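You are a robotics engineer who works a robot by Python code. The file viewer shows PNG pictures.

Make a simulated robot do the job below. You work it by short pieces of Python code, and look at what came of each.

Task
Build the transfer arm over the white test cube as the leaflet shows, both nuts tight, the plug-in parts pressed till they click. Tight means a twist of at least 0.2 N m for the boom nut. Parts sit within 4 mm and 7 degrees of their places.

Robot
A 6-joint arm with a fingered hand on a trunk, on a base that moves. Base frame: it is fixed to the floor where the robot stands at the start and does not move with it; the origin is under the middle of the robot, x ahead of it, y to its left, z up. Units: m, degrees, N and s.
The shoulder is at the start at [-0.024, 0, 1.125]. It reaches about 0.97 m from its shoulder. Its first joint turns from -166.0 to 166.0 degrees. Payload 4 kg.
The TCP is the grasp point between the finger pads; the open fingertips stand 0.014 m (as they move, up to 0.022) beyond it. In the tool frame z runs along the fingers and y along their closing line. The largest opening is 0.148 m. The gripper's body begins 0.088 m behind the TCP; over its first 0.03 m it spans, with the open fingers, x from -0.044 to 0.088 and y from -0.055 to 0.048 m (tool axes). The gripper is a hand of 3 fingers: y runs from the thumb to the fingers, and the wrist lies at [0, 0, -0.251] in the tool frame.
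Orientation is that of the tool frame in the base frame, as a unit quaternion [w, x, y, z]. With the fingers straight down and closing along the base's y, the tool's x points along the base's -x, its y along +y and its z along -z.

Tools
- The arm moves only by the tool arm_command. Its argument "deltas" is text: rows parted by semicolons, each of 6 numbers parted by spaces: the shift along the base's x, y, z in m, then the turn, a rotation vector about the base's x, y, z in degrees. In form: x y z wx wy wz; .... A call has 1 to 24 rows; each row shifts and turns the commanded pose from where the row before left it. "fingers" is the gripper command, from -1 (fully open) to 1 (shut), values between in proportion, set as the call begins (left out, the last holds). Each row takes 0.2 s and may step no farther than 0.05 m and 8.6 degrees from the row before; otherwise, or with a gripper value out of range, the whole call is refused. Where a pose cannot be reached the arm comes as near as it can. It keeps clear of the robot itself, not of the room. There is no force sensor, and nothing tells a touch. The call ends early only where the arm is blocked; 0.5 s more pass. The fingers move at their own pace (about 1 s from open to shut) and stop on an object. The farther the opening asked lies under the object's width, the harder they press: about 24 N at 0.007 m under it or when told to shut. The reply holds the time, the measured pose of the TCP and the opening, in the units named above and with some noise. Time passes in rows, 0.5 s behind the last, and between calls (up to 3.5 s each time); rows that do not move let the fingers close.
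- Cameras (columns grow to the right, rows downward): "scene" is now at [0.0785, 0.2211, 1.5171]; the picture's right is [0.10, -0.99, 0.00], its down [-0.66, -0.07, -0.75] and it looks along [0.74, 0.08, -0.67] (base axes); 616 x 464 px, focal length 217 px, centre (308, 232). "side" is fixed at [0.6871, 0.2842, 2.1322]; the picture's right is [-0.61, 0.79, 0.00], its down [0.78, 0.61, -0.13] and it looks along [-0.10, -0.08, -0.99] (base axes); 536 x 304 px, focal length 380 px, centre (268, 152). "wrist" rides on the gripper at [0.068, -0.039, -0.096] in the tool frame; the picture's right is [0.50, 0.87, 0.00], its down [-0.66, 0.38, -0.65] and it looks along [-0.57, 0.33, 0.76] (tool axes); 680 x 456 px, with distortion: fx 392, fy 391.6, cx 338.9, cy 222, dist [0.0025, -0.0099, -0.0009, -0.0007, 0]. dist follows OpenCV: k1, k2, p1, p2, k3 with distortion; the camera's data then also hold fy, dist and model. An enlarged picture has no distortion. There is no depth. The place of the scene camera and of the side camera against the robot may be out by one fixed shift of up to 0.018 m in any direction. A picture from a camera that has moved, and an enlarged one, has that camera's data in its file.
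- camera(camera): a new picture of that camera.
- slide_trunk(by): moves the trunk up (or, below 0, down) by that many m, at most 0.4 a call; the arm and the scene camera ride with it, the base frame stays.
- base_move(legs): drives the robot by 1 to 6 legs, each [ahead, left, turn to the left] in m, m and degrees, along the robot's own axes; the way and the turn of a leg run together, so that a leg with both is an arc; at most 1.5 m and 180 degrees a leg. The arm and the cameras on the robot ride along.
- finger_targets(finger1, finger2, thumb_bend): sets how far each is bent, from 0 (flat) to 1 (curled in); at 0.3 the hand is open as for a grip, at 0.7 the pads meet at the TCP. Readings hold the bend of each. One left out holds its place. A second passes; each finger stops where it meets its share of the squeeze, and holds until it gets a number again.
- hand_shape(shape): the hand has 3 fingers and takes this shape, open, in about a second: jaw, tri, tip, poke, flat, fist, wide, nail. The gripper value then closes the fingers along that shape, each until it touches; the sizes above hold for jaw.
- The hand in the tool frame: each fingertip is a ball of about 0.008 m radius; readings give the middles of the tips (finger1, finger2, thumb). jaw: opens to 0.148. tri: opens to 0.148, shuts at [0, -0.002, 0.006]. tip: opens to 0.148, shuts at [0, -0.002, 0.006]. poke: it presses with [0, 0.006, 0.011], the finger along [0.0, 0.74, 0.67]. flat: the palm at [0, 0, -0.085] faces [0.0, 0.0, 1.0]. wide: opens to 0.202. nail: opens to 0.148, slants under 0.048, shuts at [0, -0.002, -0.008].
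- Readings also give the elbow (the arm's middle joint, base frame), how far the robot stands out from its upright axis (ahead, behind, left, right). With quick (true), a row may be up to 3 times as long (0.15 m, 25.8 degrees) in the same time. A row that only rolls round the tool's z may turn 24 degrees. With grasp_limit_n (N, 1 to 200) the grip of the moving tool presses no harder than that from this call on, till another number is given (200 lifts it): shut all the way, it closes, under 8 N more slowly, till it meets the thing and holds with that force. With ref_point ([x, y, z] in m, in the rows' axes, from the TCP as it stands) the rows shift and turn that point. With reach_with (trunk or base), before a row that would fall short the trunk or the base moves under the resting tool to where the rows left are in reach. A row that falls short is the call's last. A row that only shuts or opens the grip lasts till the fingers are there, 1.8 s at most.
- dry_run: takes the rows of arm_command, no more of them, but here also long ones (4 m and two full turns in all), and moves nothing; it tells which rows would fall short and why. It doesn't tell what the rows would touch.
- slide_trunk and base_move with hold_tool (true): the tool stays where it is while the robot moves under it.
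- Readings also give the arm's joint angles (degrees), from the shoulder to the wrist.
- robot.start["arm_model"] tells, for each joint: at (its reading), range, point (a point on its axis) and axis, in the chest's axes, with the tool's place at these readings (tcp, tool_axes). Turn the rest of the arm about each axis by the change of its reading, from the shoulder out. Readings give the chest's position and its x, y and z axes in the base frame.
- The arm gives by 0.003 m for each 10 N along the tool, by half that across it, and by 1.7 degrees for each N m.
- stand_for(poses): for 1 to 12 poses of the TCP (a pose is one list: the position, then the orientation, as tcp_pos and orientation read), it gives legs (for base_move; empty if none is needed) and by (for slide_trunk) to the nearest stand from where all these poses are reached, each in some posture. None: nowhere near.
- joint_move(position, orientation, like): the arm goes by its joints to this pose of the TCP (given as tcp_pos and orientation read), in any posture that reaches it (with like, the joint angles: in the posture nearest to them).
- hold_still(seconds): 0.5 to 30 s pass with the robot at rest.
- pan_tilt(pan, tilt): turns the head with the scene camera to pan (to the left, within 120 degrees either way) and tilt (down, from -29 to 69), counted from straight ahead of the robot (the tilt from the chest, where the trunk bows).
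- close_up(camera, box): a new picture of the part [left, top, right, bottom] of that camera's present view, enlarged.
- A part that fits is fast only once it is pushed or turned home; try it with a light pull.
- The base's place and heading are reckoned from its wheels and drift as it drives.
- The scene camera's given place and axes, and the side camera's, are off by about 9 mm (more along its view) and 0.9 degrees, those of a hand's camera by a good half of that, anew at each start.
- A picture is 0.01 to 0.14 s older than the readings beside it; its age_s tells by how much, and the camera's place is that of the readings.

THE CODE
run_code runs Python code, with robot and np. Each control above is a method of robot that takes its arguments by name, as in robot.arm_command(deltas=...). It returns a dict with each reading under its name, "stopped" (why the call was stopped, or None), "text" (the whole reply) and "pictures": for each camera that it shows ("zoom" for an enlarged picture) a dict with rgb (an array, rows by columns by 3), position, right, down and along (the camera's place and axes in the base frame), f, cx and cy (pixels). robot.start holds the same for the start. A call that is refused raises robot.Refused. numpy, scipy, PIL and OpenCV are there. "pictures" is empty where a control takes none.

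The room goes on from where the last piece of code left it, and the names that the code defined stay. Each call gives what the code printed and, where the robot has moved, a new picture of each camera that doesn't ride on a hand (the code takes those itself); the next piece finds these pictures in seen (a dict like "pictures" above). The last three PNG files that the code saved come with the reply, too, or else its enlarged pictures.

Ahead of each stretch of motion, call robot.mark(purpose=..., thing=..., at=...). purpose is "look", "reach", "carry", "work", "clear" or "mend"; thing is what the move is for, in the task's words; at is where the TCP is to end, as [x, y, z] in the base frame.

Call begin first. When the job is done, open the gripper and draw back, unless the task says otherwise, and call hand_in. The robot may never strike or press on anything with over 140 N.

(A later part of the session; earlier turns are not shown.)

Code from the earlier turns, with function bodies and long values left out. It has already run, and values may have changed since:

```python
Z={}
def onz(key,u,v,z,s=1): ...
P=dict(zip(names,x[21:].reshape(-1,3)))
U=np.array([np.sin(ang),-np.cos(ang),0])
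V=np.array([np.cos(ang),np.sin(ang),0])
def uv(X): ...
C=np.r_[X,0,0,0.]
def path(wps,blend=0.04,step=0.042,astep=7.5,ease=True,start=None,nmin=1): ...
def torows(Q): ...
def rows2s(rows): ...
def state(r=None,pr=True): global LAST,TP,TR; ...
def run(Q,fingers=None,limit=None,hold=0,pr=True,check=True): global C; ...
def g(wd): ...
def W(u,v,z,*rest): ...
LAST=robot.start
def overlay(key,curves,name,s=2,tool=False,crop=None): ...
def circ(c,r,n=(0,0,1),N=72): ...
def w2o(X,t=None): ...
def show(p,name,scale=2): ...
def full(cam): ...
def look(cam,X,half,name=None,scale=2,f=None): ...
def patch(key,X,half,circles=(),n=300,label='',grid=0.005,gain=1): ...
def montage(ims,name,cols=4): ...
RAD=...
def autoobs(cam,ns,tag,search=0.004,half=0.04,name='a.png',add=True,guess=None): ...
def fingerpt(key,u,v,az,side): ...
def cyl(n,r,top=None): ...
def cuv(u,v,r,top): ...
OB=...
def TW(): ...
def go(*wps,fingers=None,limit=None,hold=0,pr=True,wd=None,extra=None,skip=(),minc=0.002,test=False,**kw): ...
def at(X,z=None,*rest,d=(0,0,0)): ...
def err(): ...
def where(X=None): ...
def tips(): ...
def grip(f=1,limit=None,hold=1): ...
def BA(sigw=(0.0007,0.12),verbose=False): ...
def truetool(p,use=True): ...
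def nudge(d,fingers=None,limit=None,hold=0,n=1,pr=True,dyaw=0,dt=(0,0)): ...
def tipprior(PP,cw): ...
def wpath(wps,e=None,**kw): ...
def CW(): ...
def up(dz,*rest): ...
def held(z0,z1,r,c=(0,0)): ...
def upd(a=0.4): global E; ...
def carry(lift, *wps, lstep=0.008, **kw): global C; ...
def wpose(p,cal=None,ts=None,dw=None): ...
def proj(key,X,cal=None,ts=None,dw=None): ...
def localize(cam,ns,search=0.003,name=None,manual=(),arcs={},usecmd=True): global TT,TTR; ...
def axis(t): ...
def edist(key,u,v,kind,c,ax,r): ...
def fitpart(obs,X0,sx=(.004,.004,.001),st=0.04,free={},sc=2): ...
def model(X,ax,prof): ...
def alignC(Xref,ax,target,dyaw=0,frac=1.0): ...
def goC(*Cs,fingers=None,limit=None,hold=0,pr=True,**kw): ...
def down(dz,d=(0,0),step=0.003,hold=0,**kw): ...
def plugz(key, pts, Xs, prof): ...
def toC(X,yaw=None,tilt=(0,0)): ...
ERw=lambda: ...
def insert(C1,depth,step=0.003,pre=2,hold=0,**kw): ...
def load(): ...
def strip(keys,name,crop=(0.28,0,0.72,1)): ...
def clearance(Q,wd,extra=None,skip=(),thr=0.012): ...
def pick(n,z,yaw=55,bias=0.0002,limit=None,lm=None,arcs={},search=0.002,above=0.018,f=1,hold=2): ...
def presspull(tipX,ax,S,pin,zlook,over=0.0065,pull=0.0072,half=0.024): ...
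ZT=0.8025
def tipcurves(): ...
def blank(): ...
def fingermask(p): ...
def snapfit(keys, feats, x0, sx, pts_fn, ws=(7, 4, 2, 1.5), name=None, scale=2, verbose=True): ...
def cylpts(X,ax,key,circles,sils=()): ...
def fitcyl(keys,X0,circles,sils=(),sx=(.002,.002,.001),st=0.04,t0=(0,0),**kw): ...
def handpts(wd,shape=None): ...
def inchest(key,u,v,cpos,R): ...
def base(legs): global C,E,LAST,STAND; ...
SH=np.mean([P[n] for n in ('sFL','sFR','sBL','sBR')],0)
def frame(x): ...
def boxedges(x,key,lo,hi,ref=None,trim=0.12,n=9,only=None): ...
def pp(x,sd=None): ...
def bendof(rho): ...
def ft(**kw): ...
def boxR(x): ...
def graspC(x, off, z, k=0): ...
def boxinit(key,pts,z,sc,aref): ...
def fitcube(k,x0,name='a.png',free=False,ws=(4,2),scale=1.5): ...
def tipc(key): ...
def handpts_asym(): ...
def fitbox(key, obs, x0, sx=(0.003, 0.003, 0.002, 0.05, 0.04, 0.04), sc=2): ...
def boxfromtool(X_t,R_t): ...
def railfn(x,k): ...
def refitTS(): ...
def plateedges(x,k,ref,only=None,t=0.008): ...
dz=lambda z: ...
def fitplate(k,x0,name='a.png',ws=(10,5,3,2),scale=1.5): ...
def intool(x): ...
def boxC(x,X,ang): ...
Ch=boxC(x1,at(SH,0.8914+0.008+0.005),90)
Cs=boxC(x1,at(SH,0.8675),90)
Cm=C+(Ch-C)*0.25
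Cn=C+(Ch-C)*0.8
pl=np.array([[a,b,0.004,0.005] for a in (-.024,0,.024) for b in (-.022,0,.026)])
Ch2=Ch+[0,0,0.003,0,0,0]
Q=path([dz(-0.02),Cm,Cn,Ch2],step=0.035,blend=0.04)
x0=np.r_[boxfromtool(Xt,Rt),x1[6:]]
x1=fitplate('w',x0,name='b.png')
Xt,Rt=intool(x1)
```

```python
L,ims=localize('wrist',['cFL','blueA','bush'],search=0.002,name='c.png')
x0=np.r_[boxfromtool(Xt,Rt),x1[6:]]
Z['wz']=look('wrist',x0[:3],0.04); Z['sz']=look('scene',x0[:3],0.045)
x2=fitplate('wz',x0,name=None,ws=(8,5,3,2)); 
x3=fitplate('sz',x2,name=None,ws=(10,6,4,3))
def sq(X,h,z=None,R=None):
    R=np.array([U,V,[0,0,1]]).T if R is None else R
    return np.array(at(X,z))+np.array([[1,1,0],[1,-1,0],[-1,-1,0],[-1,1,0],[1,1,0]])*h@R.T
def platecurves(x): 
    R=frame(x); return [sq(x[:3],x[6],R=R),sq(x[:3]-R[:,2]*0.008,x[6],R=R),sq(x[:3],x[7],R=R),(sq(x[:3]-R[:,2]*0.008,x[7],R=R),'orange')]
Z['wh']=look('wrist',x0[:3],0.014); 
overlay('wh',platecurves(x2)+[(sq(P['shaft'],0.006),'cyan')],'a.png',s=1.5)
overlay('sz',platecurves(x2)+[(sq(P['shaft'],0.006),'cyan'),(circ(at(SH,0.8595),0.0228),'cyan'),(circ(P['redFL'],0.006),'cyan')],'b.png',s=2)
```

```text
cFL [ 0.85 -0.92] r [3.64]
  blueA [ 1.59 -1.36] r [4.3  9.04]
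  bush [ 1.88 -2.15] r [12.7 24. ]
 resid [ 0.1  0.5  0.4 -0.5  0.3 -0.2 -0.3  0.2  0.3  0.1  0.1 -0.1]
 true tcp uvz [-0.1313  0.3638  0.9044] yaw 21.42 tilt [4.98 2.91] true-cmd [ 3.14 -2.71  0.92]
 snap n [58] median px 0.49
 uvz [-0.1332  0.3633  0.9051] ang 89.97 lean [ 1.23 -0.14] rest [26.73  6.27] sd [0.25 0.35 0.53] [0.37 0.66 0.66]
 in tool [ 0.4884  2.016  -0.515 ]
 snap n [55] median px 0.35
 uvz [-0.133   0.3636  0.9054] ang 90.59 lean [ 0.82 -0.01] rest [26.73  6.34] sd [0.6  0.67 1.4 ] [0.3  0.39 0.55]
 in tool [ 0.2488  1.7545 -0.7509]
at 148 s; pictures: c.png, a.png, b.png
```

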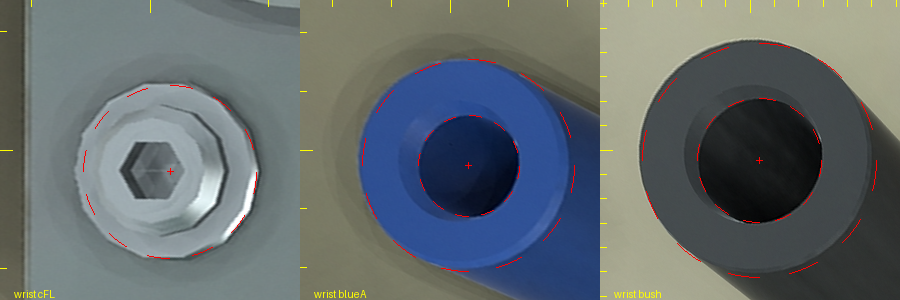

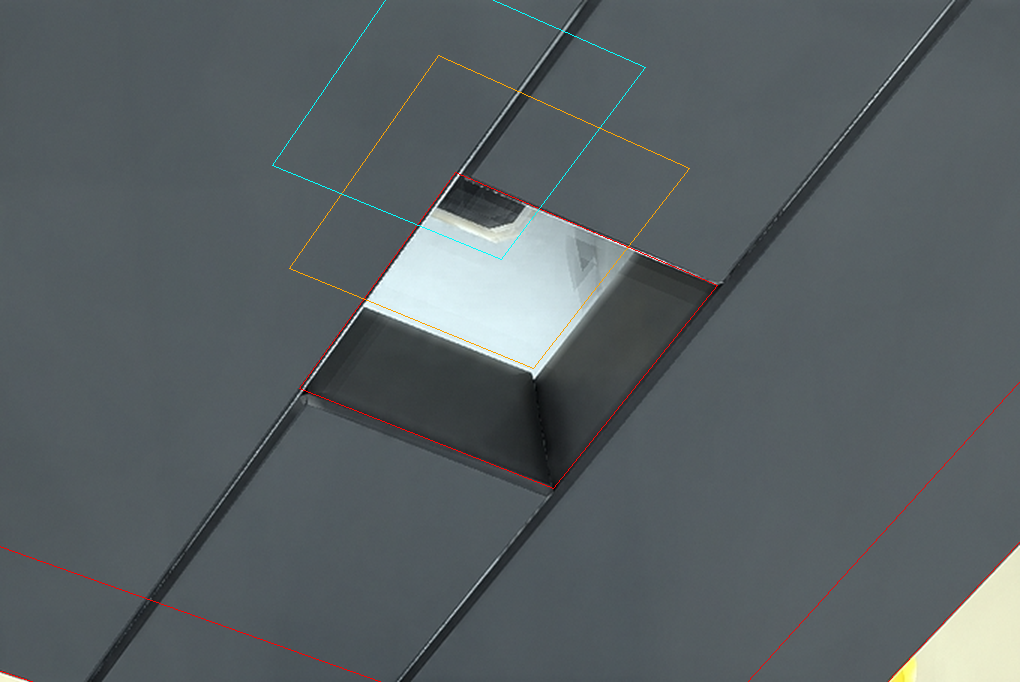

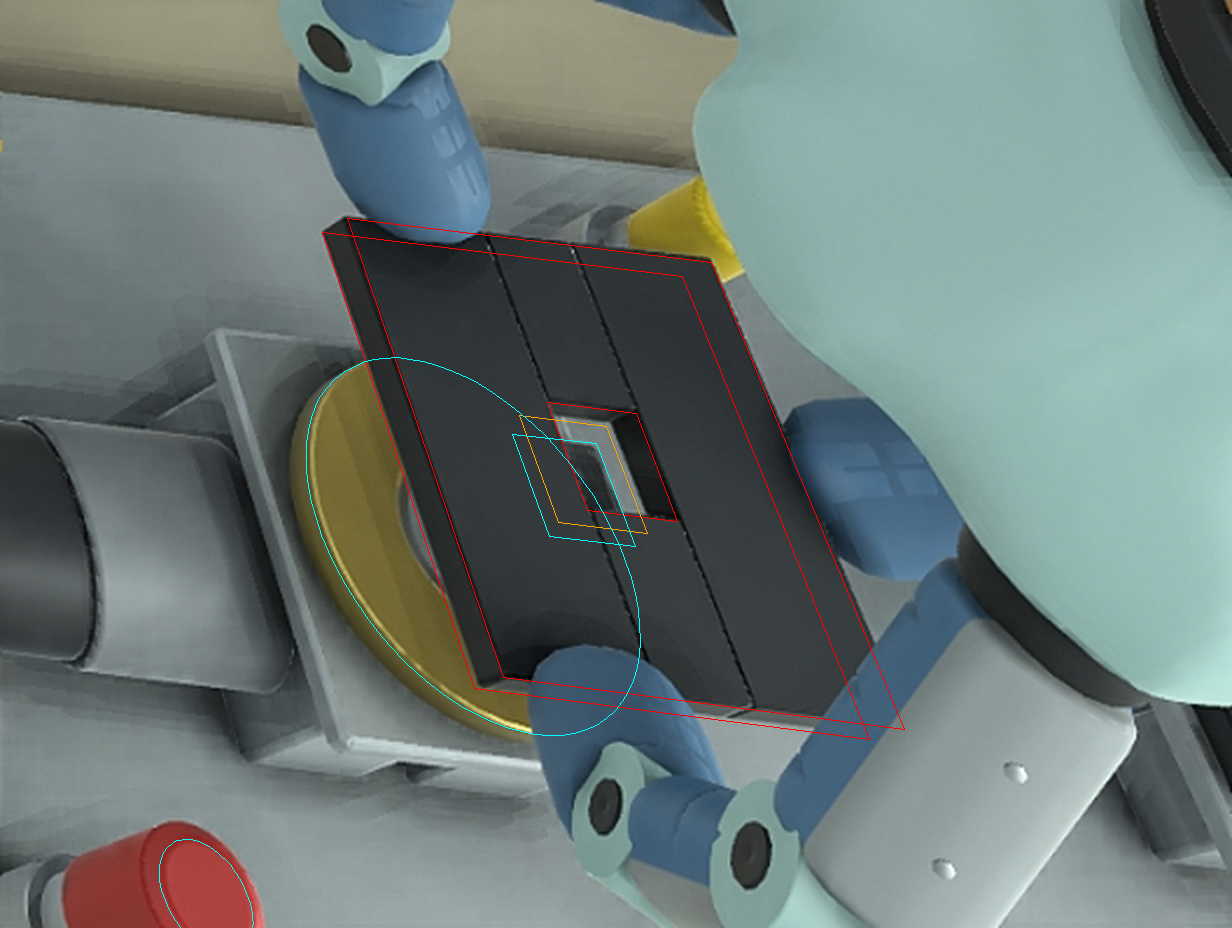

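```python
xa=x2.copy(); xa[:3]=x2[:3]*0.7+x3[:3]*0.3; xa[3]=np.radians(90.15); xa[4:6]=np.radians([1.0,-0.1])
Xt,Rt=intool(xa)
Tg=(SH+P['shaft'])/2
C1=boxC(xa,at(Tg,0.8914+0.008+0.003),90); print(C1-C)
insert(C1,0.0062,step=0.002); load()
localize('wrist',['cFL','blueA','bush'],search=0.002)
x0=np.r_[boxfromtool(Xt,Rt),x1[6:]]
Z['wz']=look('wrist',x0[:3],0.04); Z['sz']=look('scene',x0[:3],0.045)
x2=fitplate('wz',x0,name=None,ws=(8,5,3,2)); intool(x2)
overlay('wz',platecurves(x2)+[(sq(P['shaft'],0.006),'cyan')],'a.png',s=1.5); show('sz','b.png',1.5)
```

```text
in tool [ 0.42  1.94 -0.59] normal [1.  4.7] ang -179.59
[-0.0005 -0.0012 -0.0028 -0.1645 -0.9682 -0.2705]
t=149.8 tcp [0.2931 0.251  0.8953] err mm [ 1.77 -4.08  0.76] yaw 20.93 (20.86) tilt [4.11 2.57] w 0.0566 stop None
z give mm -1.1 (~-4 N)
  cFL [ 1.69 -1.37] r [3.64]
  blueA [ 2.08 -1.47] r [4.62 8.96]
  bush [ 2.16 -1.64] r [13.3  23.88]
 resid [ 0.2  0.9  1.3 -0.4  0.3 -0.2 -0.4  0.4  0.2  0.2  0.3 -0.4]
 true tcp uvz [-0.1311  0.3624  0.8955] yaw 21.25 tilt [4.14 2.57] true-cmd [ 2.44 -2.22  1.  ]
 snap n [58] median px 0.46
 uvz [-0.133   0.362   0.8962] ang 89.85 lean [ 0.13 -0.11] rest [26.73  6.27] sd [0.22 0.33 0.5 ] [0.35 0.58 0.65]
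 in tool [ 0.3995  2.0192 -0.5265]
in tool [ 0.4   2.02 -0.53] normal [1.01 4.66] ang -179.45
at 150 s; pictures: scene, side, a.png, b.png
```

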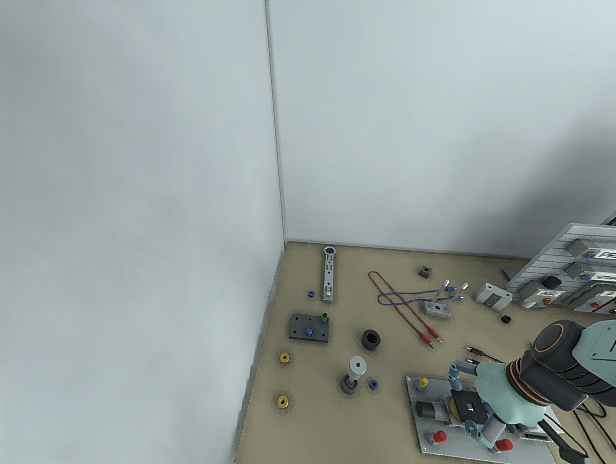

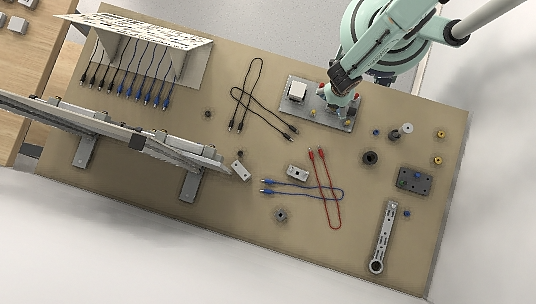

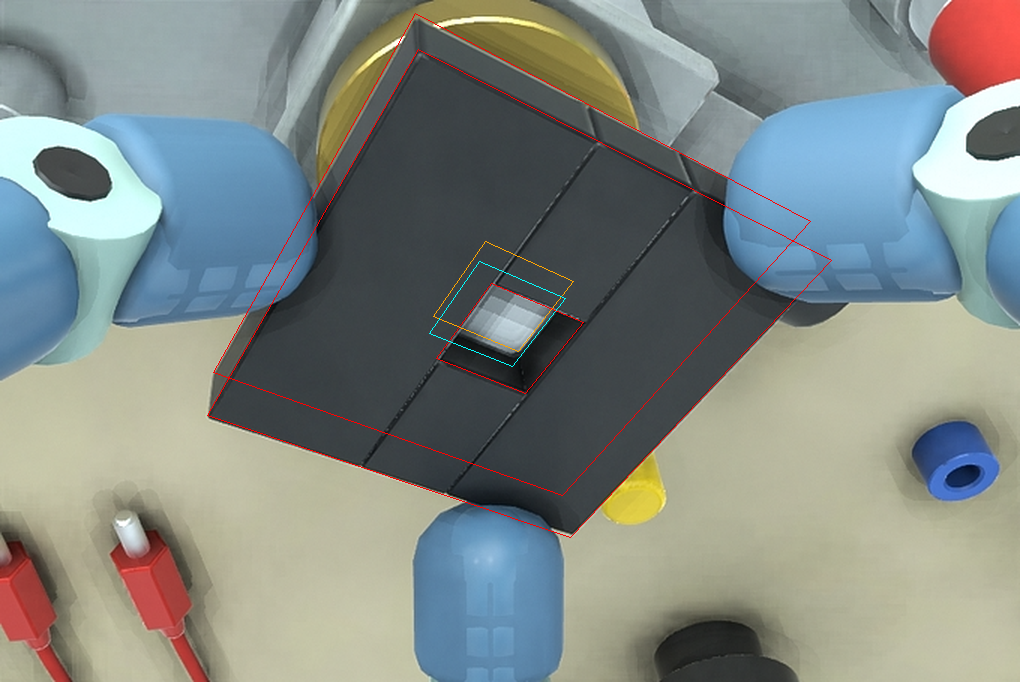

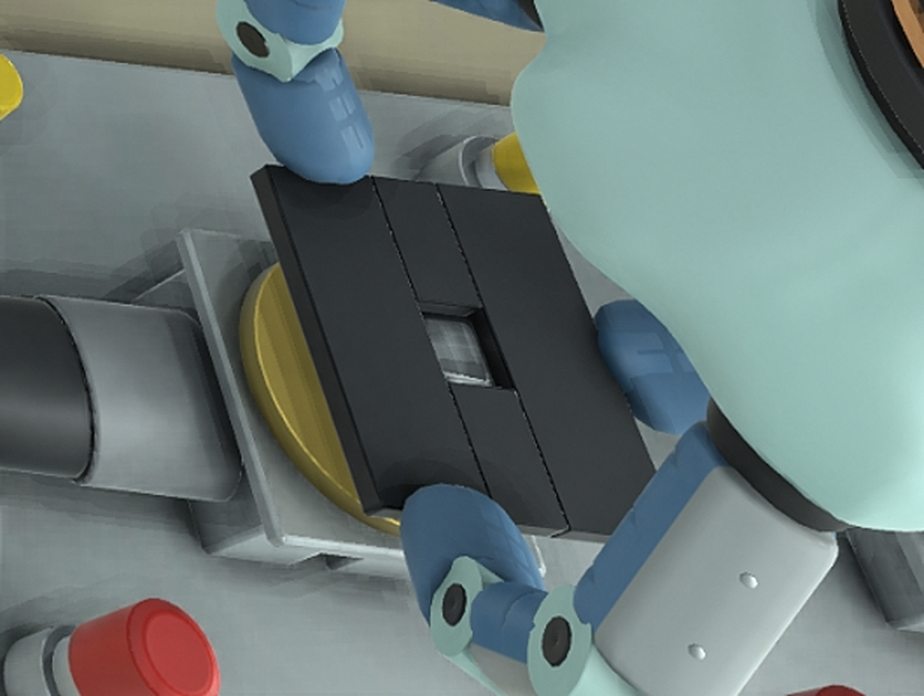

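```python
down(0.029,d=(0.0002,0.0001),step=0.005); load()
localize('wrist',['blueA','bush'],search=0.003)
x0=np.r_[boxfromtool(Xt,Rt),x1[6:]]
Z['wz']=look('wrist',x0[:3],0.04); Z['sz']=look('scene',x0[:3],0.06)
x2=fitplate('wz',x0,name=None,ws=(8,5,3,2)); intool(x2)
overlay('wz',platecurves(x2)+[(sq(P['shaft'],0.006),'cyan')],'a.png',s=1.5); show('sz','b.png',1.5)
Z['srb']=look('scene',at(P['rblock'],0.87),0.09,'c.png',2)
```

```text
t=151.5 tcp [0.2951 0.2523 0.8681] err mm [ 3.69 -2.65  2.58] yaw 21.10 (20.86) tilt [4.13 2.6 ] w 0.0566 stop None
z give mm 0.4 (~1 N)
  blueA [0.76 0.37] r [4.26 9.04]
  bush [-0.23  1.3 ] r [13.3  24.08]
 resid [ 0.6  0.9  0.4  0.1  0.4  0.8  0.2  1.5 -0.  -1. ]
 true tcp uvz [-0.1306  0.363   0.8678] yaw 21.36 tilt [4.16 2.68] true-cmd [ 2.95 -2.3   2.23]
 snap n [51] median px 0.31
 uvz [-0.1323  0.3624  0.8689] ang 90.10 lean [-0.05  0.57] rest [26.73  6.31] sd [0.19 0.32 0.5 ] [0.31 0.5  0.6 ]
 in tool [ 0.6225  1.7235 -0.967 ]
in tool [ 0.62  1.72 -0.97] normal [0.42 4.9 ] ang -179.54
at 151 s; pictures: scene, side, a.png, b.png, c.png
```

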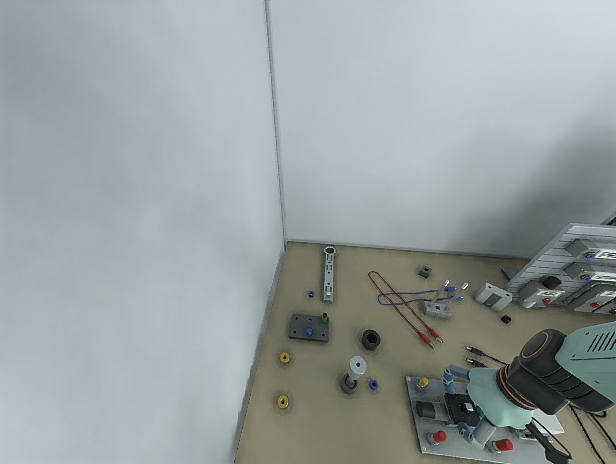

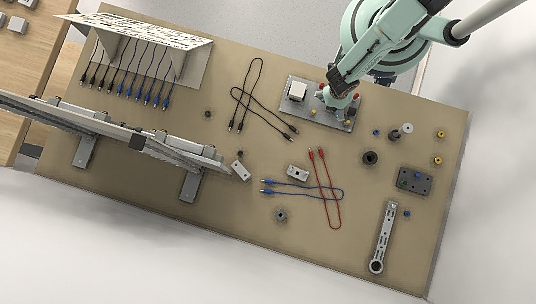

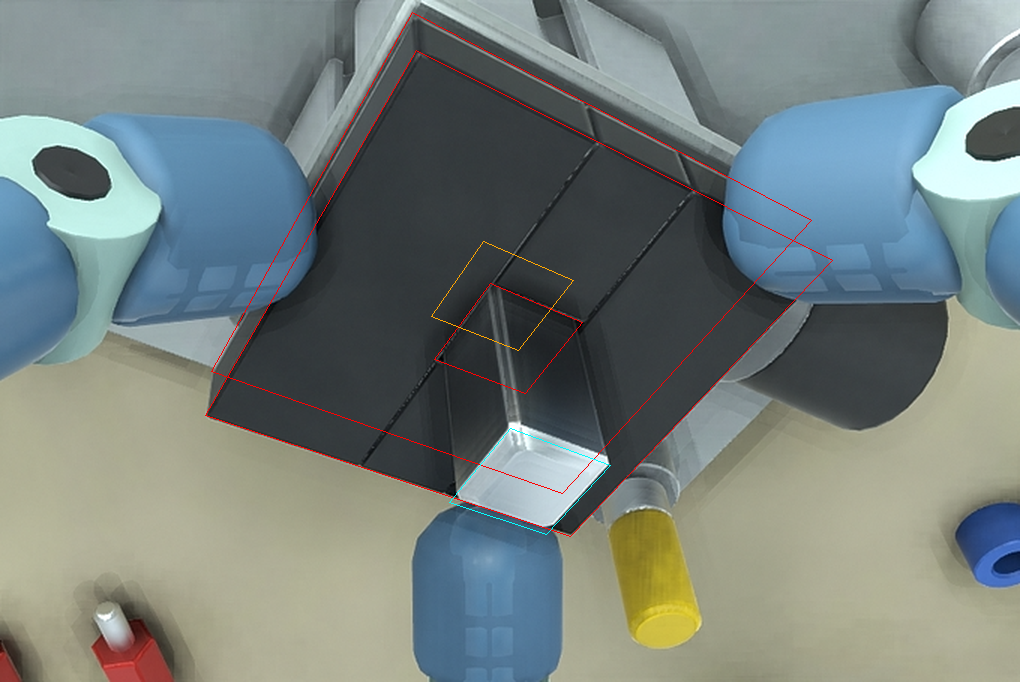

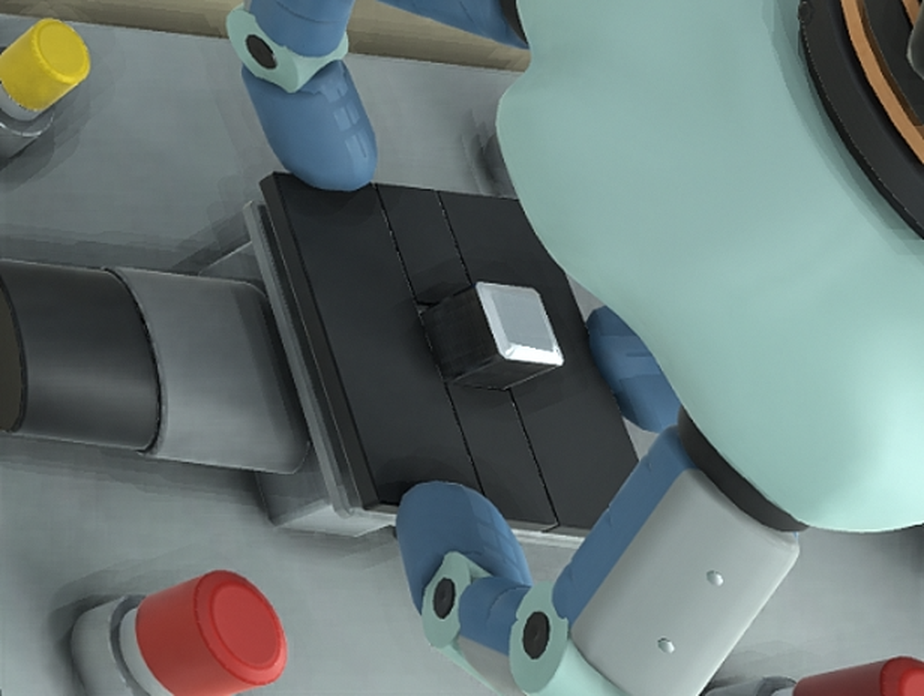

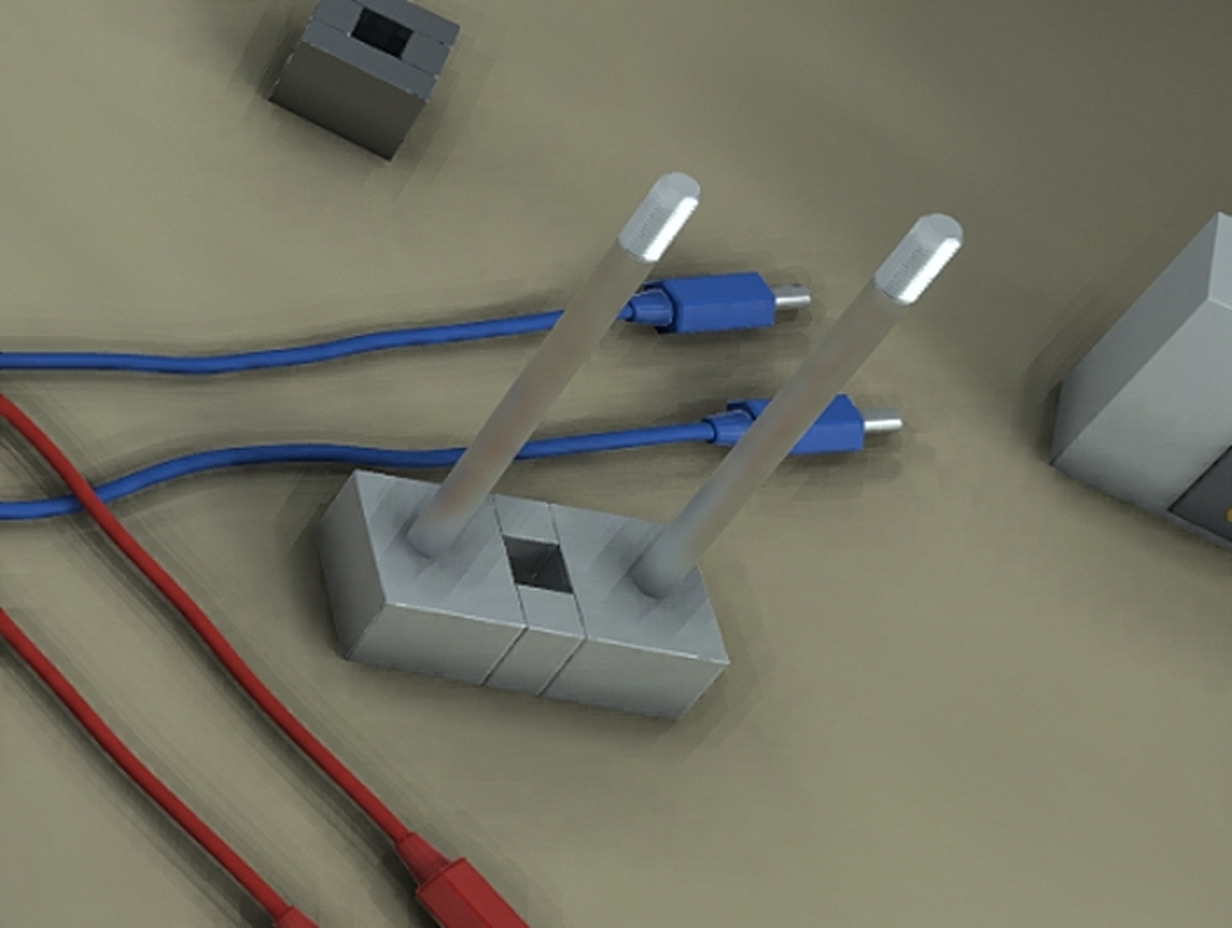

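```python
print(clearance(np.array([C,C]),0.148,skip=('shaft',),thr=0.03))
k='srb'
for nm,(u,v),z in [('tBL',(356,470),0.8287),('tFL',(386,601),0.8287),('tFR',(728,662),0.8287),('bBL',(316,530),ZT),('bFL',(345,657),ZT),('bFR',(678,717),ZT),('h',(505,537),0.8287),('h',(558,544),0.8287),('h',(573,593),0.8287),('h',(518,584),0.8287),('r1',(677,188),0.9593),('r2',(938,230),0.9593)]:
    print(nm,uv(onz(k,u,v,z,2)))
Z['drb']=look('side',at(P['rblock'],0.87),0.08,'a.png',2)
```

```text
{'tray': 13.0, 'redFL': 15.1, 'yelBL': 16.6, 'cubeT': 18.9}
tBL [-0.1137  0.6483  0.8287]
tFL [-0.1172  0.6151  0.8287]
tFR [-0.0463  0.608   0.8287]
bBL [-0.1135  0.6485  0.8025]
bFL [-0.1165  0.6161  0.8025]
bFR [-0.0455  0.609   0.8025]
h [-0.085   0.6343  0.8287]
h [-0.0736  0.6337  0.8287]
h [-0.0745  0.6215  0.8287]
h [-0.0861  0.6225  0.8287]
r1 [-0.1031  0.632   0.9593]
r2 [-0.0554  0.6271  0.9593]
at 151 s; pictures: a.png
```

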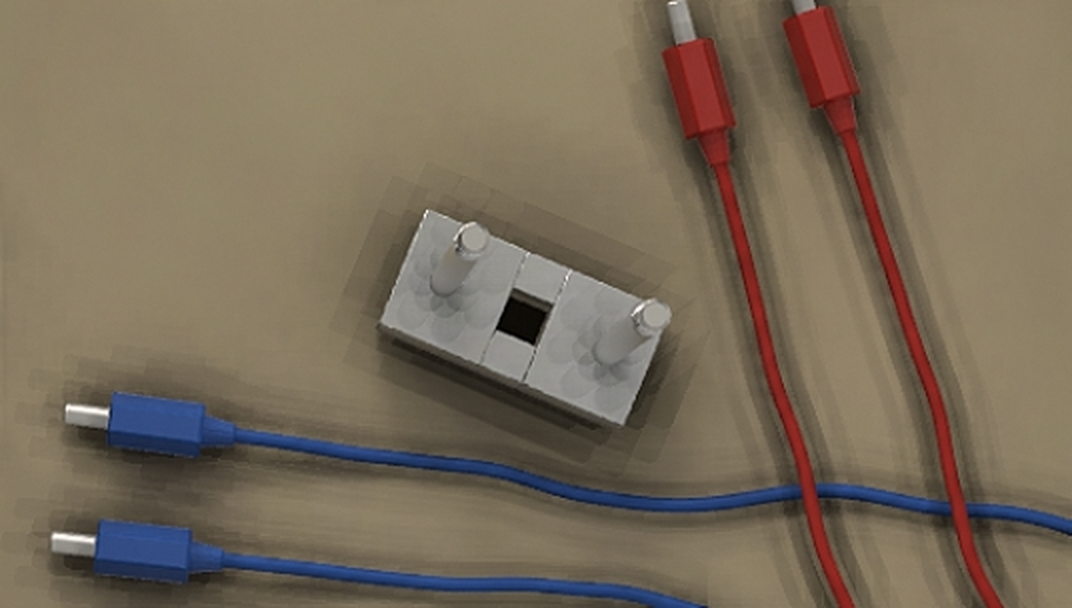

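```python
def rbedges(x,k,ref,rods=(0.02,0.11),hole=True,tops=True,box=True):
    # x: top centre, angle, leans, half len, half wid, thickness, half spacing, rod height
    R=frame(x); L=[]
    if box: L+=boxedges(x,k,[-x[6],-x[7],-x[8]],[x[6],x[7],0],ref=ref,trim=0.08)
    if hole: L+=[x[:3]+np.linspace(np.array(a)*0.0063,np.array(b)*0.0063,5)@R.T for a,b in (((-.7,1,0),(.7,1,0)),((-.7,-1,0),(.7,-1,0)),((1,-.7,0),(1,.7,0)),((-1,-.7,0),(-1,.7,0)))]
    for s in (-1,1):
        X=x[:3]+R[:,0]*s*x[9]
        L+=cylpts(X,R[:,2],k,[(x[10]-0.0008,0.004,100,260)] if tops else [],[(rods[0],rods[1],0.004)] if rods else [])
    return L
xr0=np.r_[W(-0.0798,0.628,0.8282),np.radians(-5.8),0,0,0.0356,0.0167,0.0255,0.0238,0.131]
xr,sd=snapfit(['srb','drb'],None,xr0,[.002,.002,.001,.03,1e-4,1e-4,.001,.001,.001,.0003,.002],lambda x,k:rbedges(x,k,xr0),ws=(8,5,3),name='a.png',scale=1.3); pp(xr,sd)
R=frame(xr); rodL=xr[:3]-R[:,0]*xr[9]+[0,0,xr[10]]; rodR=xr[:3]+R[:,0]*xr[9]+[0,0,xr[10]]; print(uv(rodL),uv(rodR))
yawp=20.8+np.degrees(xr[3]); zg=rodL[2]-0.03
wp=[up(0.05),at(rodL,0.995,yawp,d=-V*0.10),at(rodL,0.985,yawp),at(rodL,zg,yawp),at(rodL,1.075,yawp),at(SH,1.075,20.8,d=-U*0.024),at(SH,0.995,20.8,d=-U*0.024)]
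Q=wpath(wp,step=0.1,astep=20); print(robot.dry_run(deltas=rows2s(torows(Q)))['text'])
Q=wpath([at(SH,1.115,20.8,d=-U*0.024),at(SH,1.115,-30),at(SH,1.115,70)],step=0.1,astep=20); print(robot.dry_run(deltas=rows2s(torows(Q)))['text'])
```

```text
snap n [166, 184] median px 0.36
 uvz [-0.0799  0.6282  0.8283] ang -5.69 lean [0. 0.] rest [ 35.85  16.91  25.15  23.92 131.41] sd [0.07 0.04 0.16] [0.14 0.01 0.01]
[-0.1037  0.6306  0.9597] [-0.0561  0.6258  0.9597]
every row is in reach
fingertips at the last pose, as now bent (base frame): [[0.25, 0.282, 0.997], [0.309, 0.303, 0.997], [0.296, 0.247, 0.996]]
every row is in reach
fingertips at the last pose, as now bent (base frame): [[0.266, 0.231, 1.117], [0.288, 0.29, 1.117], [0.322, 0.243, 1.116]]
at 151 s; pictures: scene, side, a.png
```

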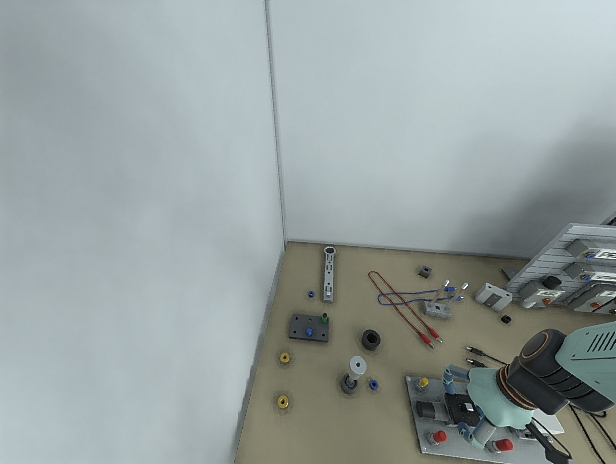

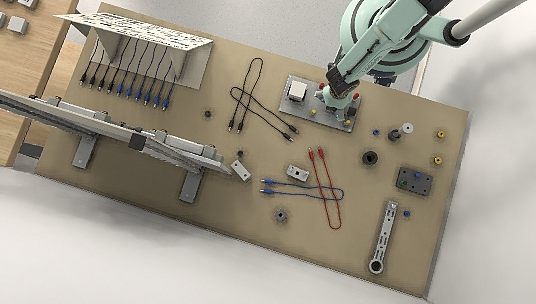

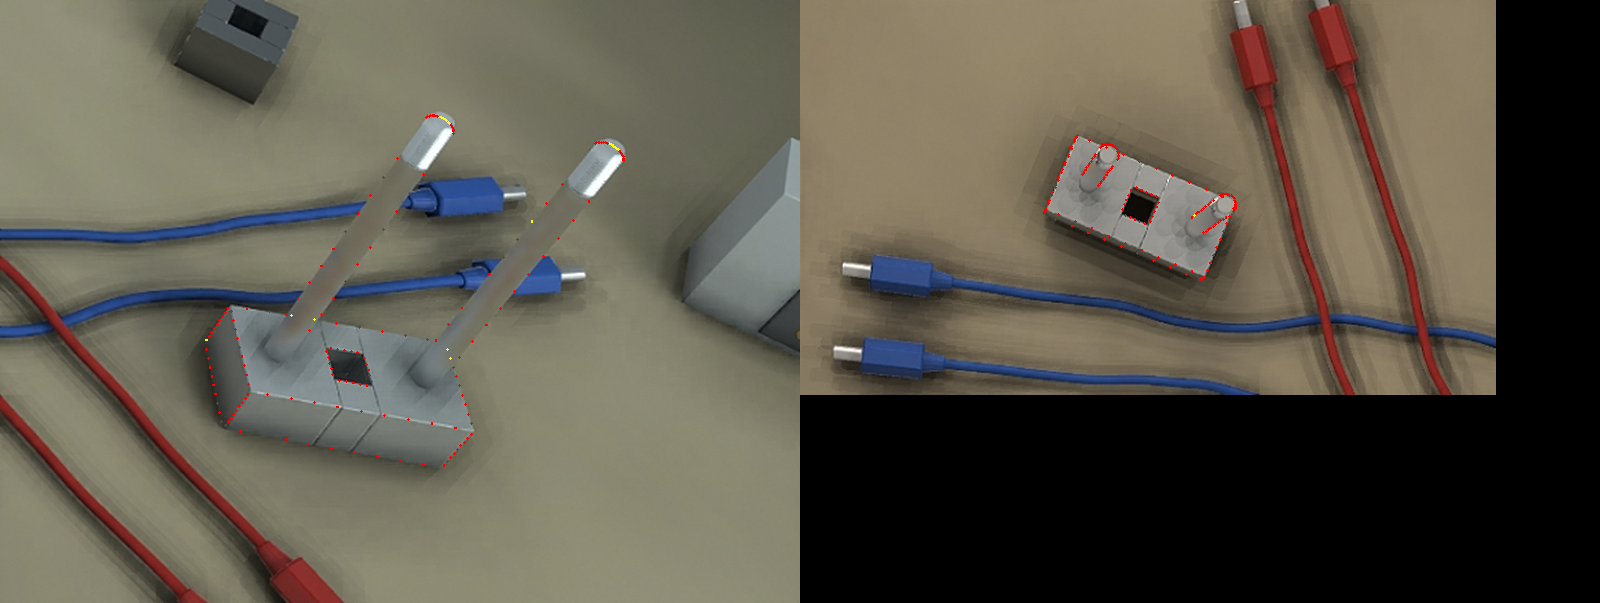

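```python
xr[10]=0.1325; rodL[2]=rodR[2]=xr[2]+xr[10]
OB['rods']=[(rodL[:2].copy(),0.004,rodL[2]),(rodR[:2].copy(),0.004,rodR[2])]
OB['plateA']=sum([cuv(-0.1323+a,0.3624+b,0.012,0.868) for a in (-.016,0,.016) for b in (-.016,0,.016)],[])
robot.mark(purpose='clear',thing='black square plate',at=[float(a) for a in dz(-0.04)[:3]])
r=robot.hand_shape(shape='jaw'); state(r); tips()
localize('wrist',['blueA','bush'],search=0.003)
Z['wz']=look('wrist',x2[:3],0.04); x2=fitplate('wz',x2,name=None,ws=(8,5,3,2))
H=at(rodL,0.982,yawp)
robot.mark(purpose='reach',thing='rod block',at=[float(a) for a in w2o(at(rodL,rodL[2]-0.022))])
go(up(0.055),at(rodL,0.995,yawp,d=-V*0.12),H,fingers=g(0.112),limit=200,skip=('shaft',),blend=0.04); upd()
Z['w']=full('wrist'); show('w','a.png',2)
Z['s']=look('scene',at(SH,0.87),0.07,'b.png',1.5)
```

```text
t=152.4 tcp [0.2931 0.2527 0.8659] err mm [ 1.64 -2.28  0.37] yaw 21.10 (20.86) tilt [4.17 2.68] w 0.1334 stop None
tips r [76.1 75.9 77.8] z [6.8 7.3 6.5] centre [ 0.13 -1.2 ] R-8 68.6 bend [0.33, 0.33, 0.34]
  blueA [ 2.3  -2.47] r [4.22 8.96]
  bush [ 2.02 -2.91] r [13.3 23.8]
 resid [ 0.2  1.2  0.7 -0.2  0.2  0.6 -0.2  1.5  0.2 -0.9]
 true tcp uvz [-0.1314  0.3629  0.8669] yaw 21.35 tilt [4.2  2.73] true-cmd [ 2.63 -1.56  1.34]
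 snap n [67] median px 0.32
 uvz [-0.1321  0.362   0.8686] ang 90.11 lean [0.27 0.03] rest [26.73  6.18] sd [0.19 0.24 0.39] [0.26 0.43 0.44]
 in tool [ 0.971   0.8603 -1.6301]
10 rows; near: {'rods': 11.3}
t=155.2 tcp [0.5537 0.3211 0.9818] err mm [ 1.56 -2.84  1.64] yaw 14.95 (14.67) tilt [0.   0.27] w 0.11 stop None
E [ 2.13 -2.75  1.76] [0.2  0.06 0.02] last [ 1.89 -2.75  1.72]
at 155 s; pictures: scene, side, a.png, b.png
```

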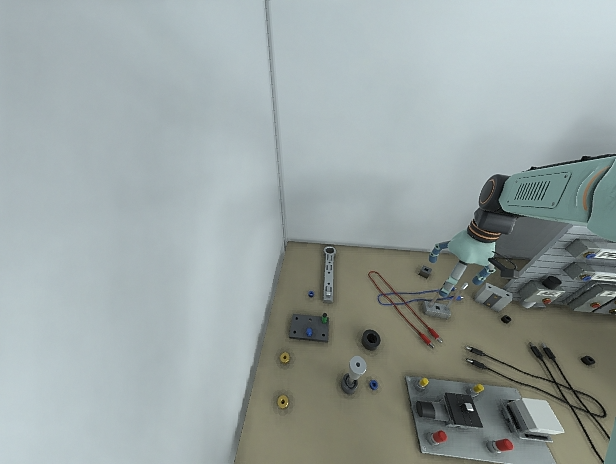

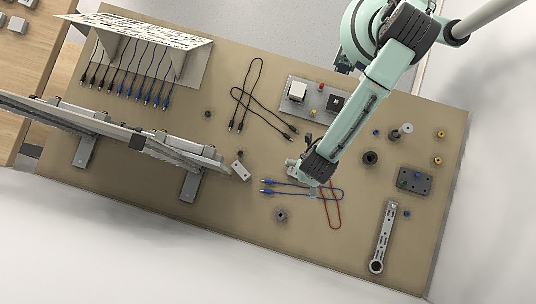

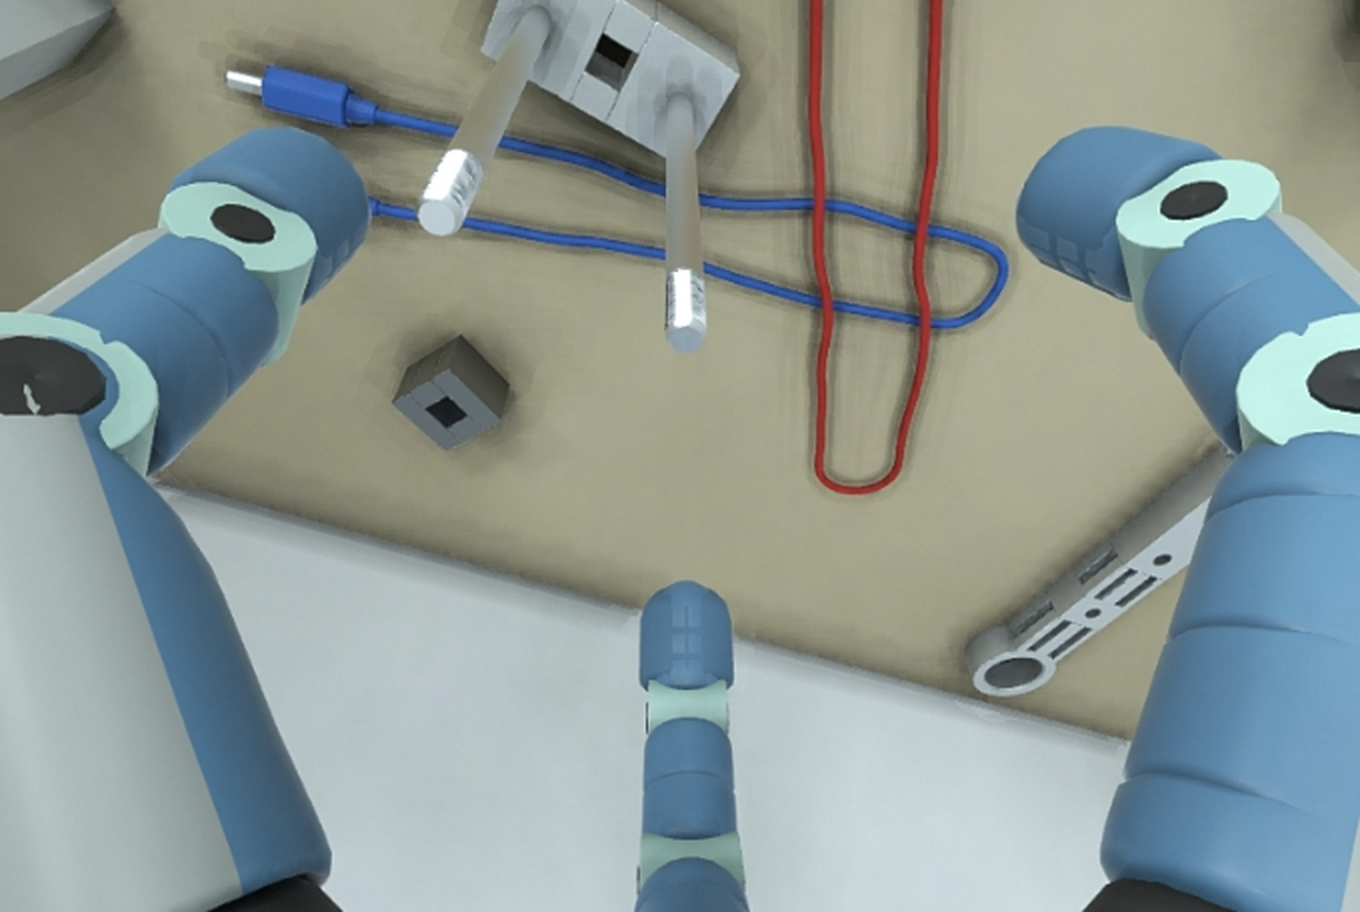

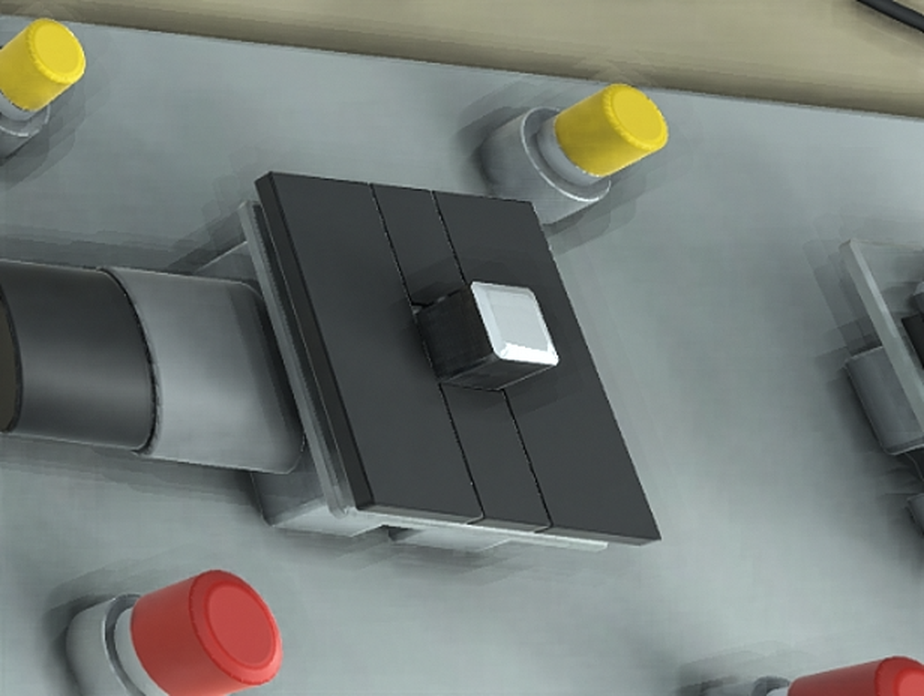

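```python
localize('wrist',[])
Z['w1']=look('wrist',(rodL+rodR)/2,0.028); Z['w2']=look('wrist',xr[:3],0.04)
def rbfit(keys,x0,name='a.png',sx=(.002,.002,.001,.02,.004,.004),ws=(10,6,3,2),scale=1.2,**kw):
    x,sd=snapfit(keys,None,x0,list(sx)+[1e-5]*4+[kw.pop('sh',1e-5)],lambda x,k:rbedges(x,k,x0,**kw),ws=ws,name=name,scale=scale); pp(x,sd); return x
x4=rbfit(['w1','w2'],xr,rods=(0.03,0.112),sh=0.001)
for s in (-1,1): print(np.round(TTR.T@(x4[:3]+frame(x4)@[s*x4[9],0,x4[10]]-TT)*1e3,2))
overlay('w1',[circ(x4[:3]+frame(x4)@[s*x4[9],0,x4[10]],0.0034) for s in (-1,1)],'b.png',2)
```

```text
resid [0. 0. 0. 0. 0. 0.]
 true tcp uvz [-0.1038  0.6303  0.9819] yaw 15.23 tilt [0.   0.27] true-cmd [ 2.   -2.75  1.74]
 snap n [77, 111] median px 0.28
 uvz [-0.0795  0.6284  0.8288] ang -5.73 lean [-0.1  -0.15] rest [ 35.85  16.91  25.15  23.92 132.9 ] sd [0.13 0.1  0.49] [0.11 0.04 0.09]
[-0.22 -0.25 20.27]
[ -0.09 -48.09  20.14]
at 155 s; pictures: a.png, b.png
```

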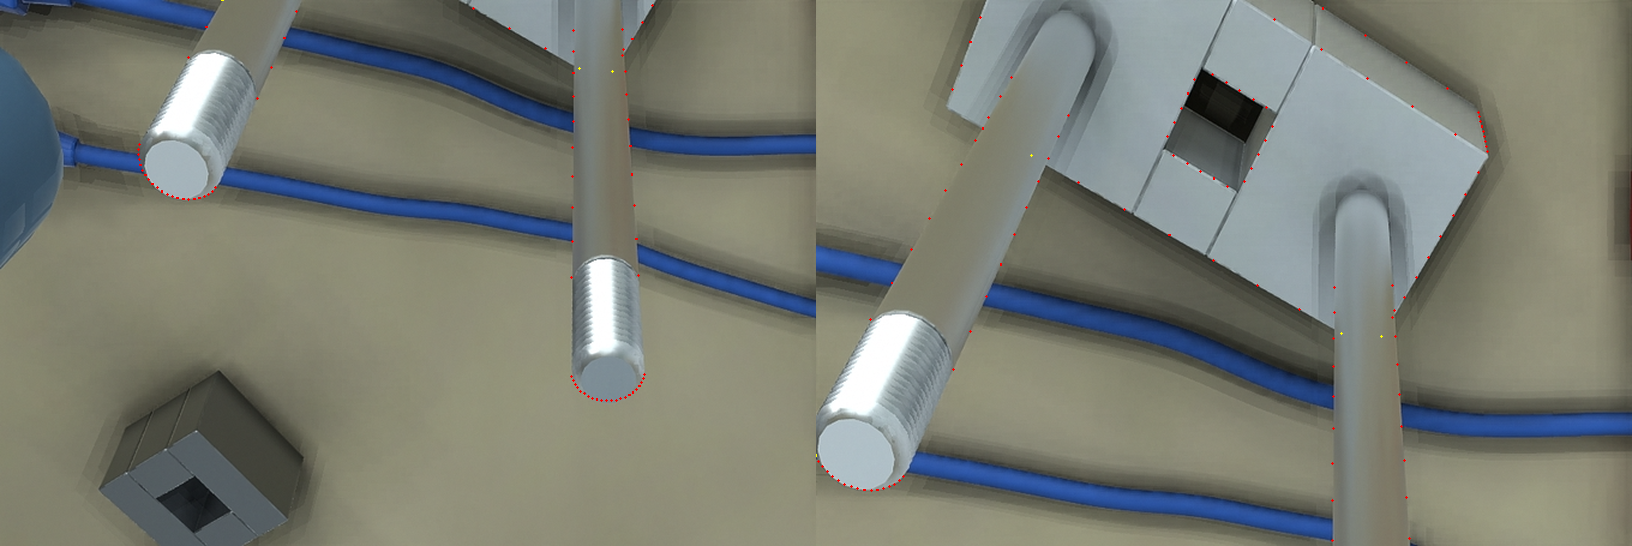

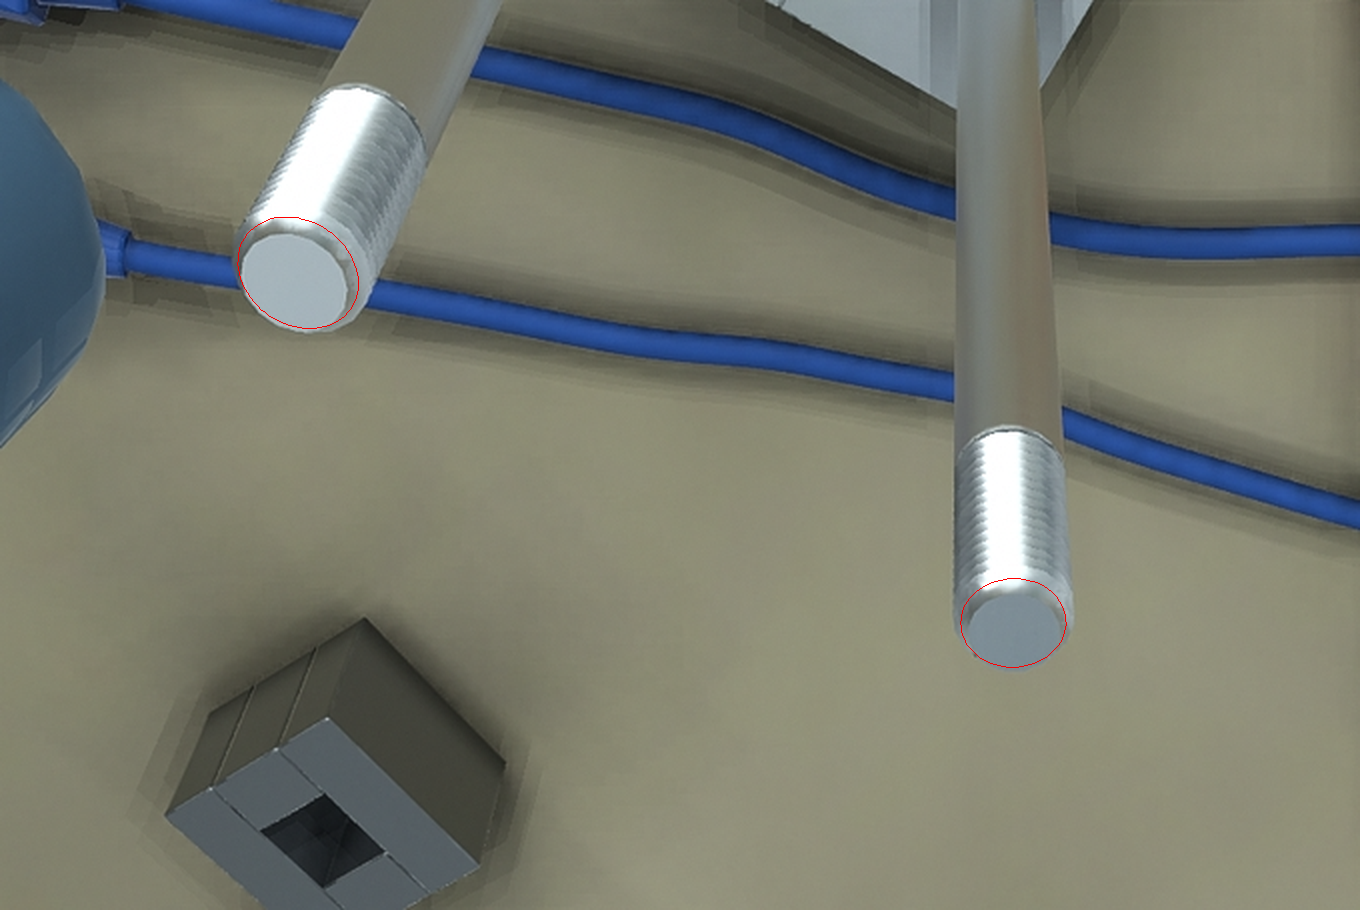

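```python
xr[10]=0.1335; x4[10]=0.1335
ft(finger1=bendof(0.012),finger2=bendof(0.012),thumb_bend=bendof(0.066))
print(LAST['fingertips'])
localize('wrist',[])
Z['w']=full('wrist'); T=np.array(LAST['fingertips']); o=wpose(Z['w'])[0]
overlay('w',[circ(TT+TTR@t,0.008,TT+TTR@t-o) for t in T],'a.png',2)
```

```text
t=156.4 tcp [0.5539 0.3211 0.982 ] err mm [ 1.75 -2.88  1.78] yaw 14.94 (14.67) tilt [0.04 0.16] w 0.0658 stop None
tips r [21.8 24.5 67.8] z [7.6 8.2 6.2] centre [ -2.61 -25.71] R-8 34.22 bend [0.62, 0.61, 0.4]
[[0.0191, 0.0105, 0.0076], [-0.0212, 0.0122, 0.0082], [0.0006, -0.0678, 0.0062]]
 resid [0. 0. 0. 0. 0. 0.]
 true tcp uvz [-0.1038  0.6304  0.982 ] yaw 15.23 tilt [0.04 0.16] true-cmd [ 2.08 -2.76  1.81]
at 156 s; pictures: scene, side, a.png
```

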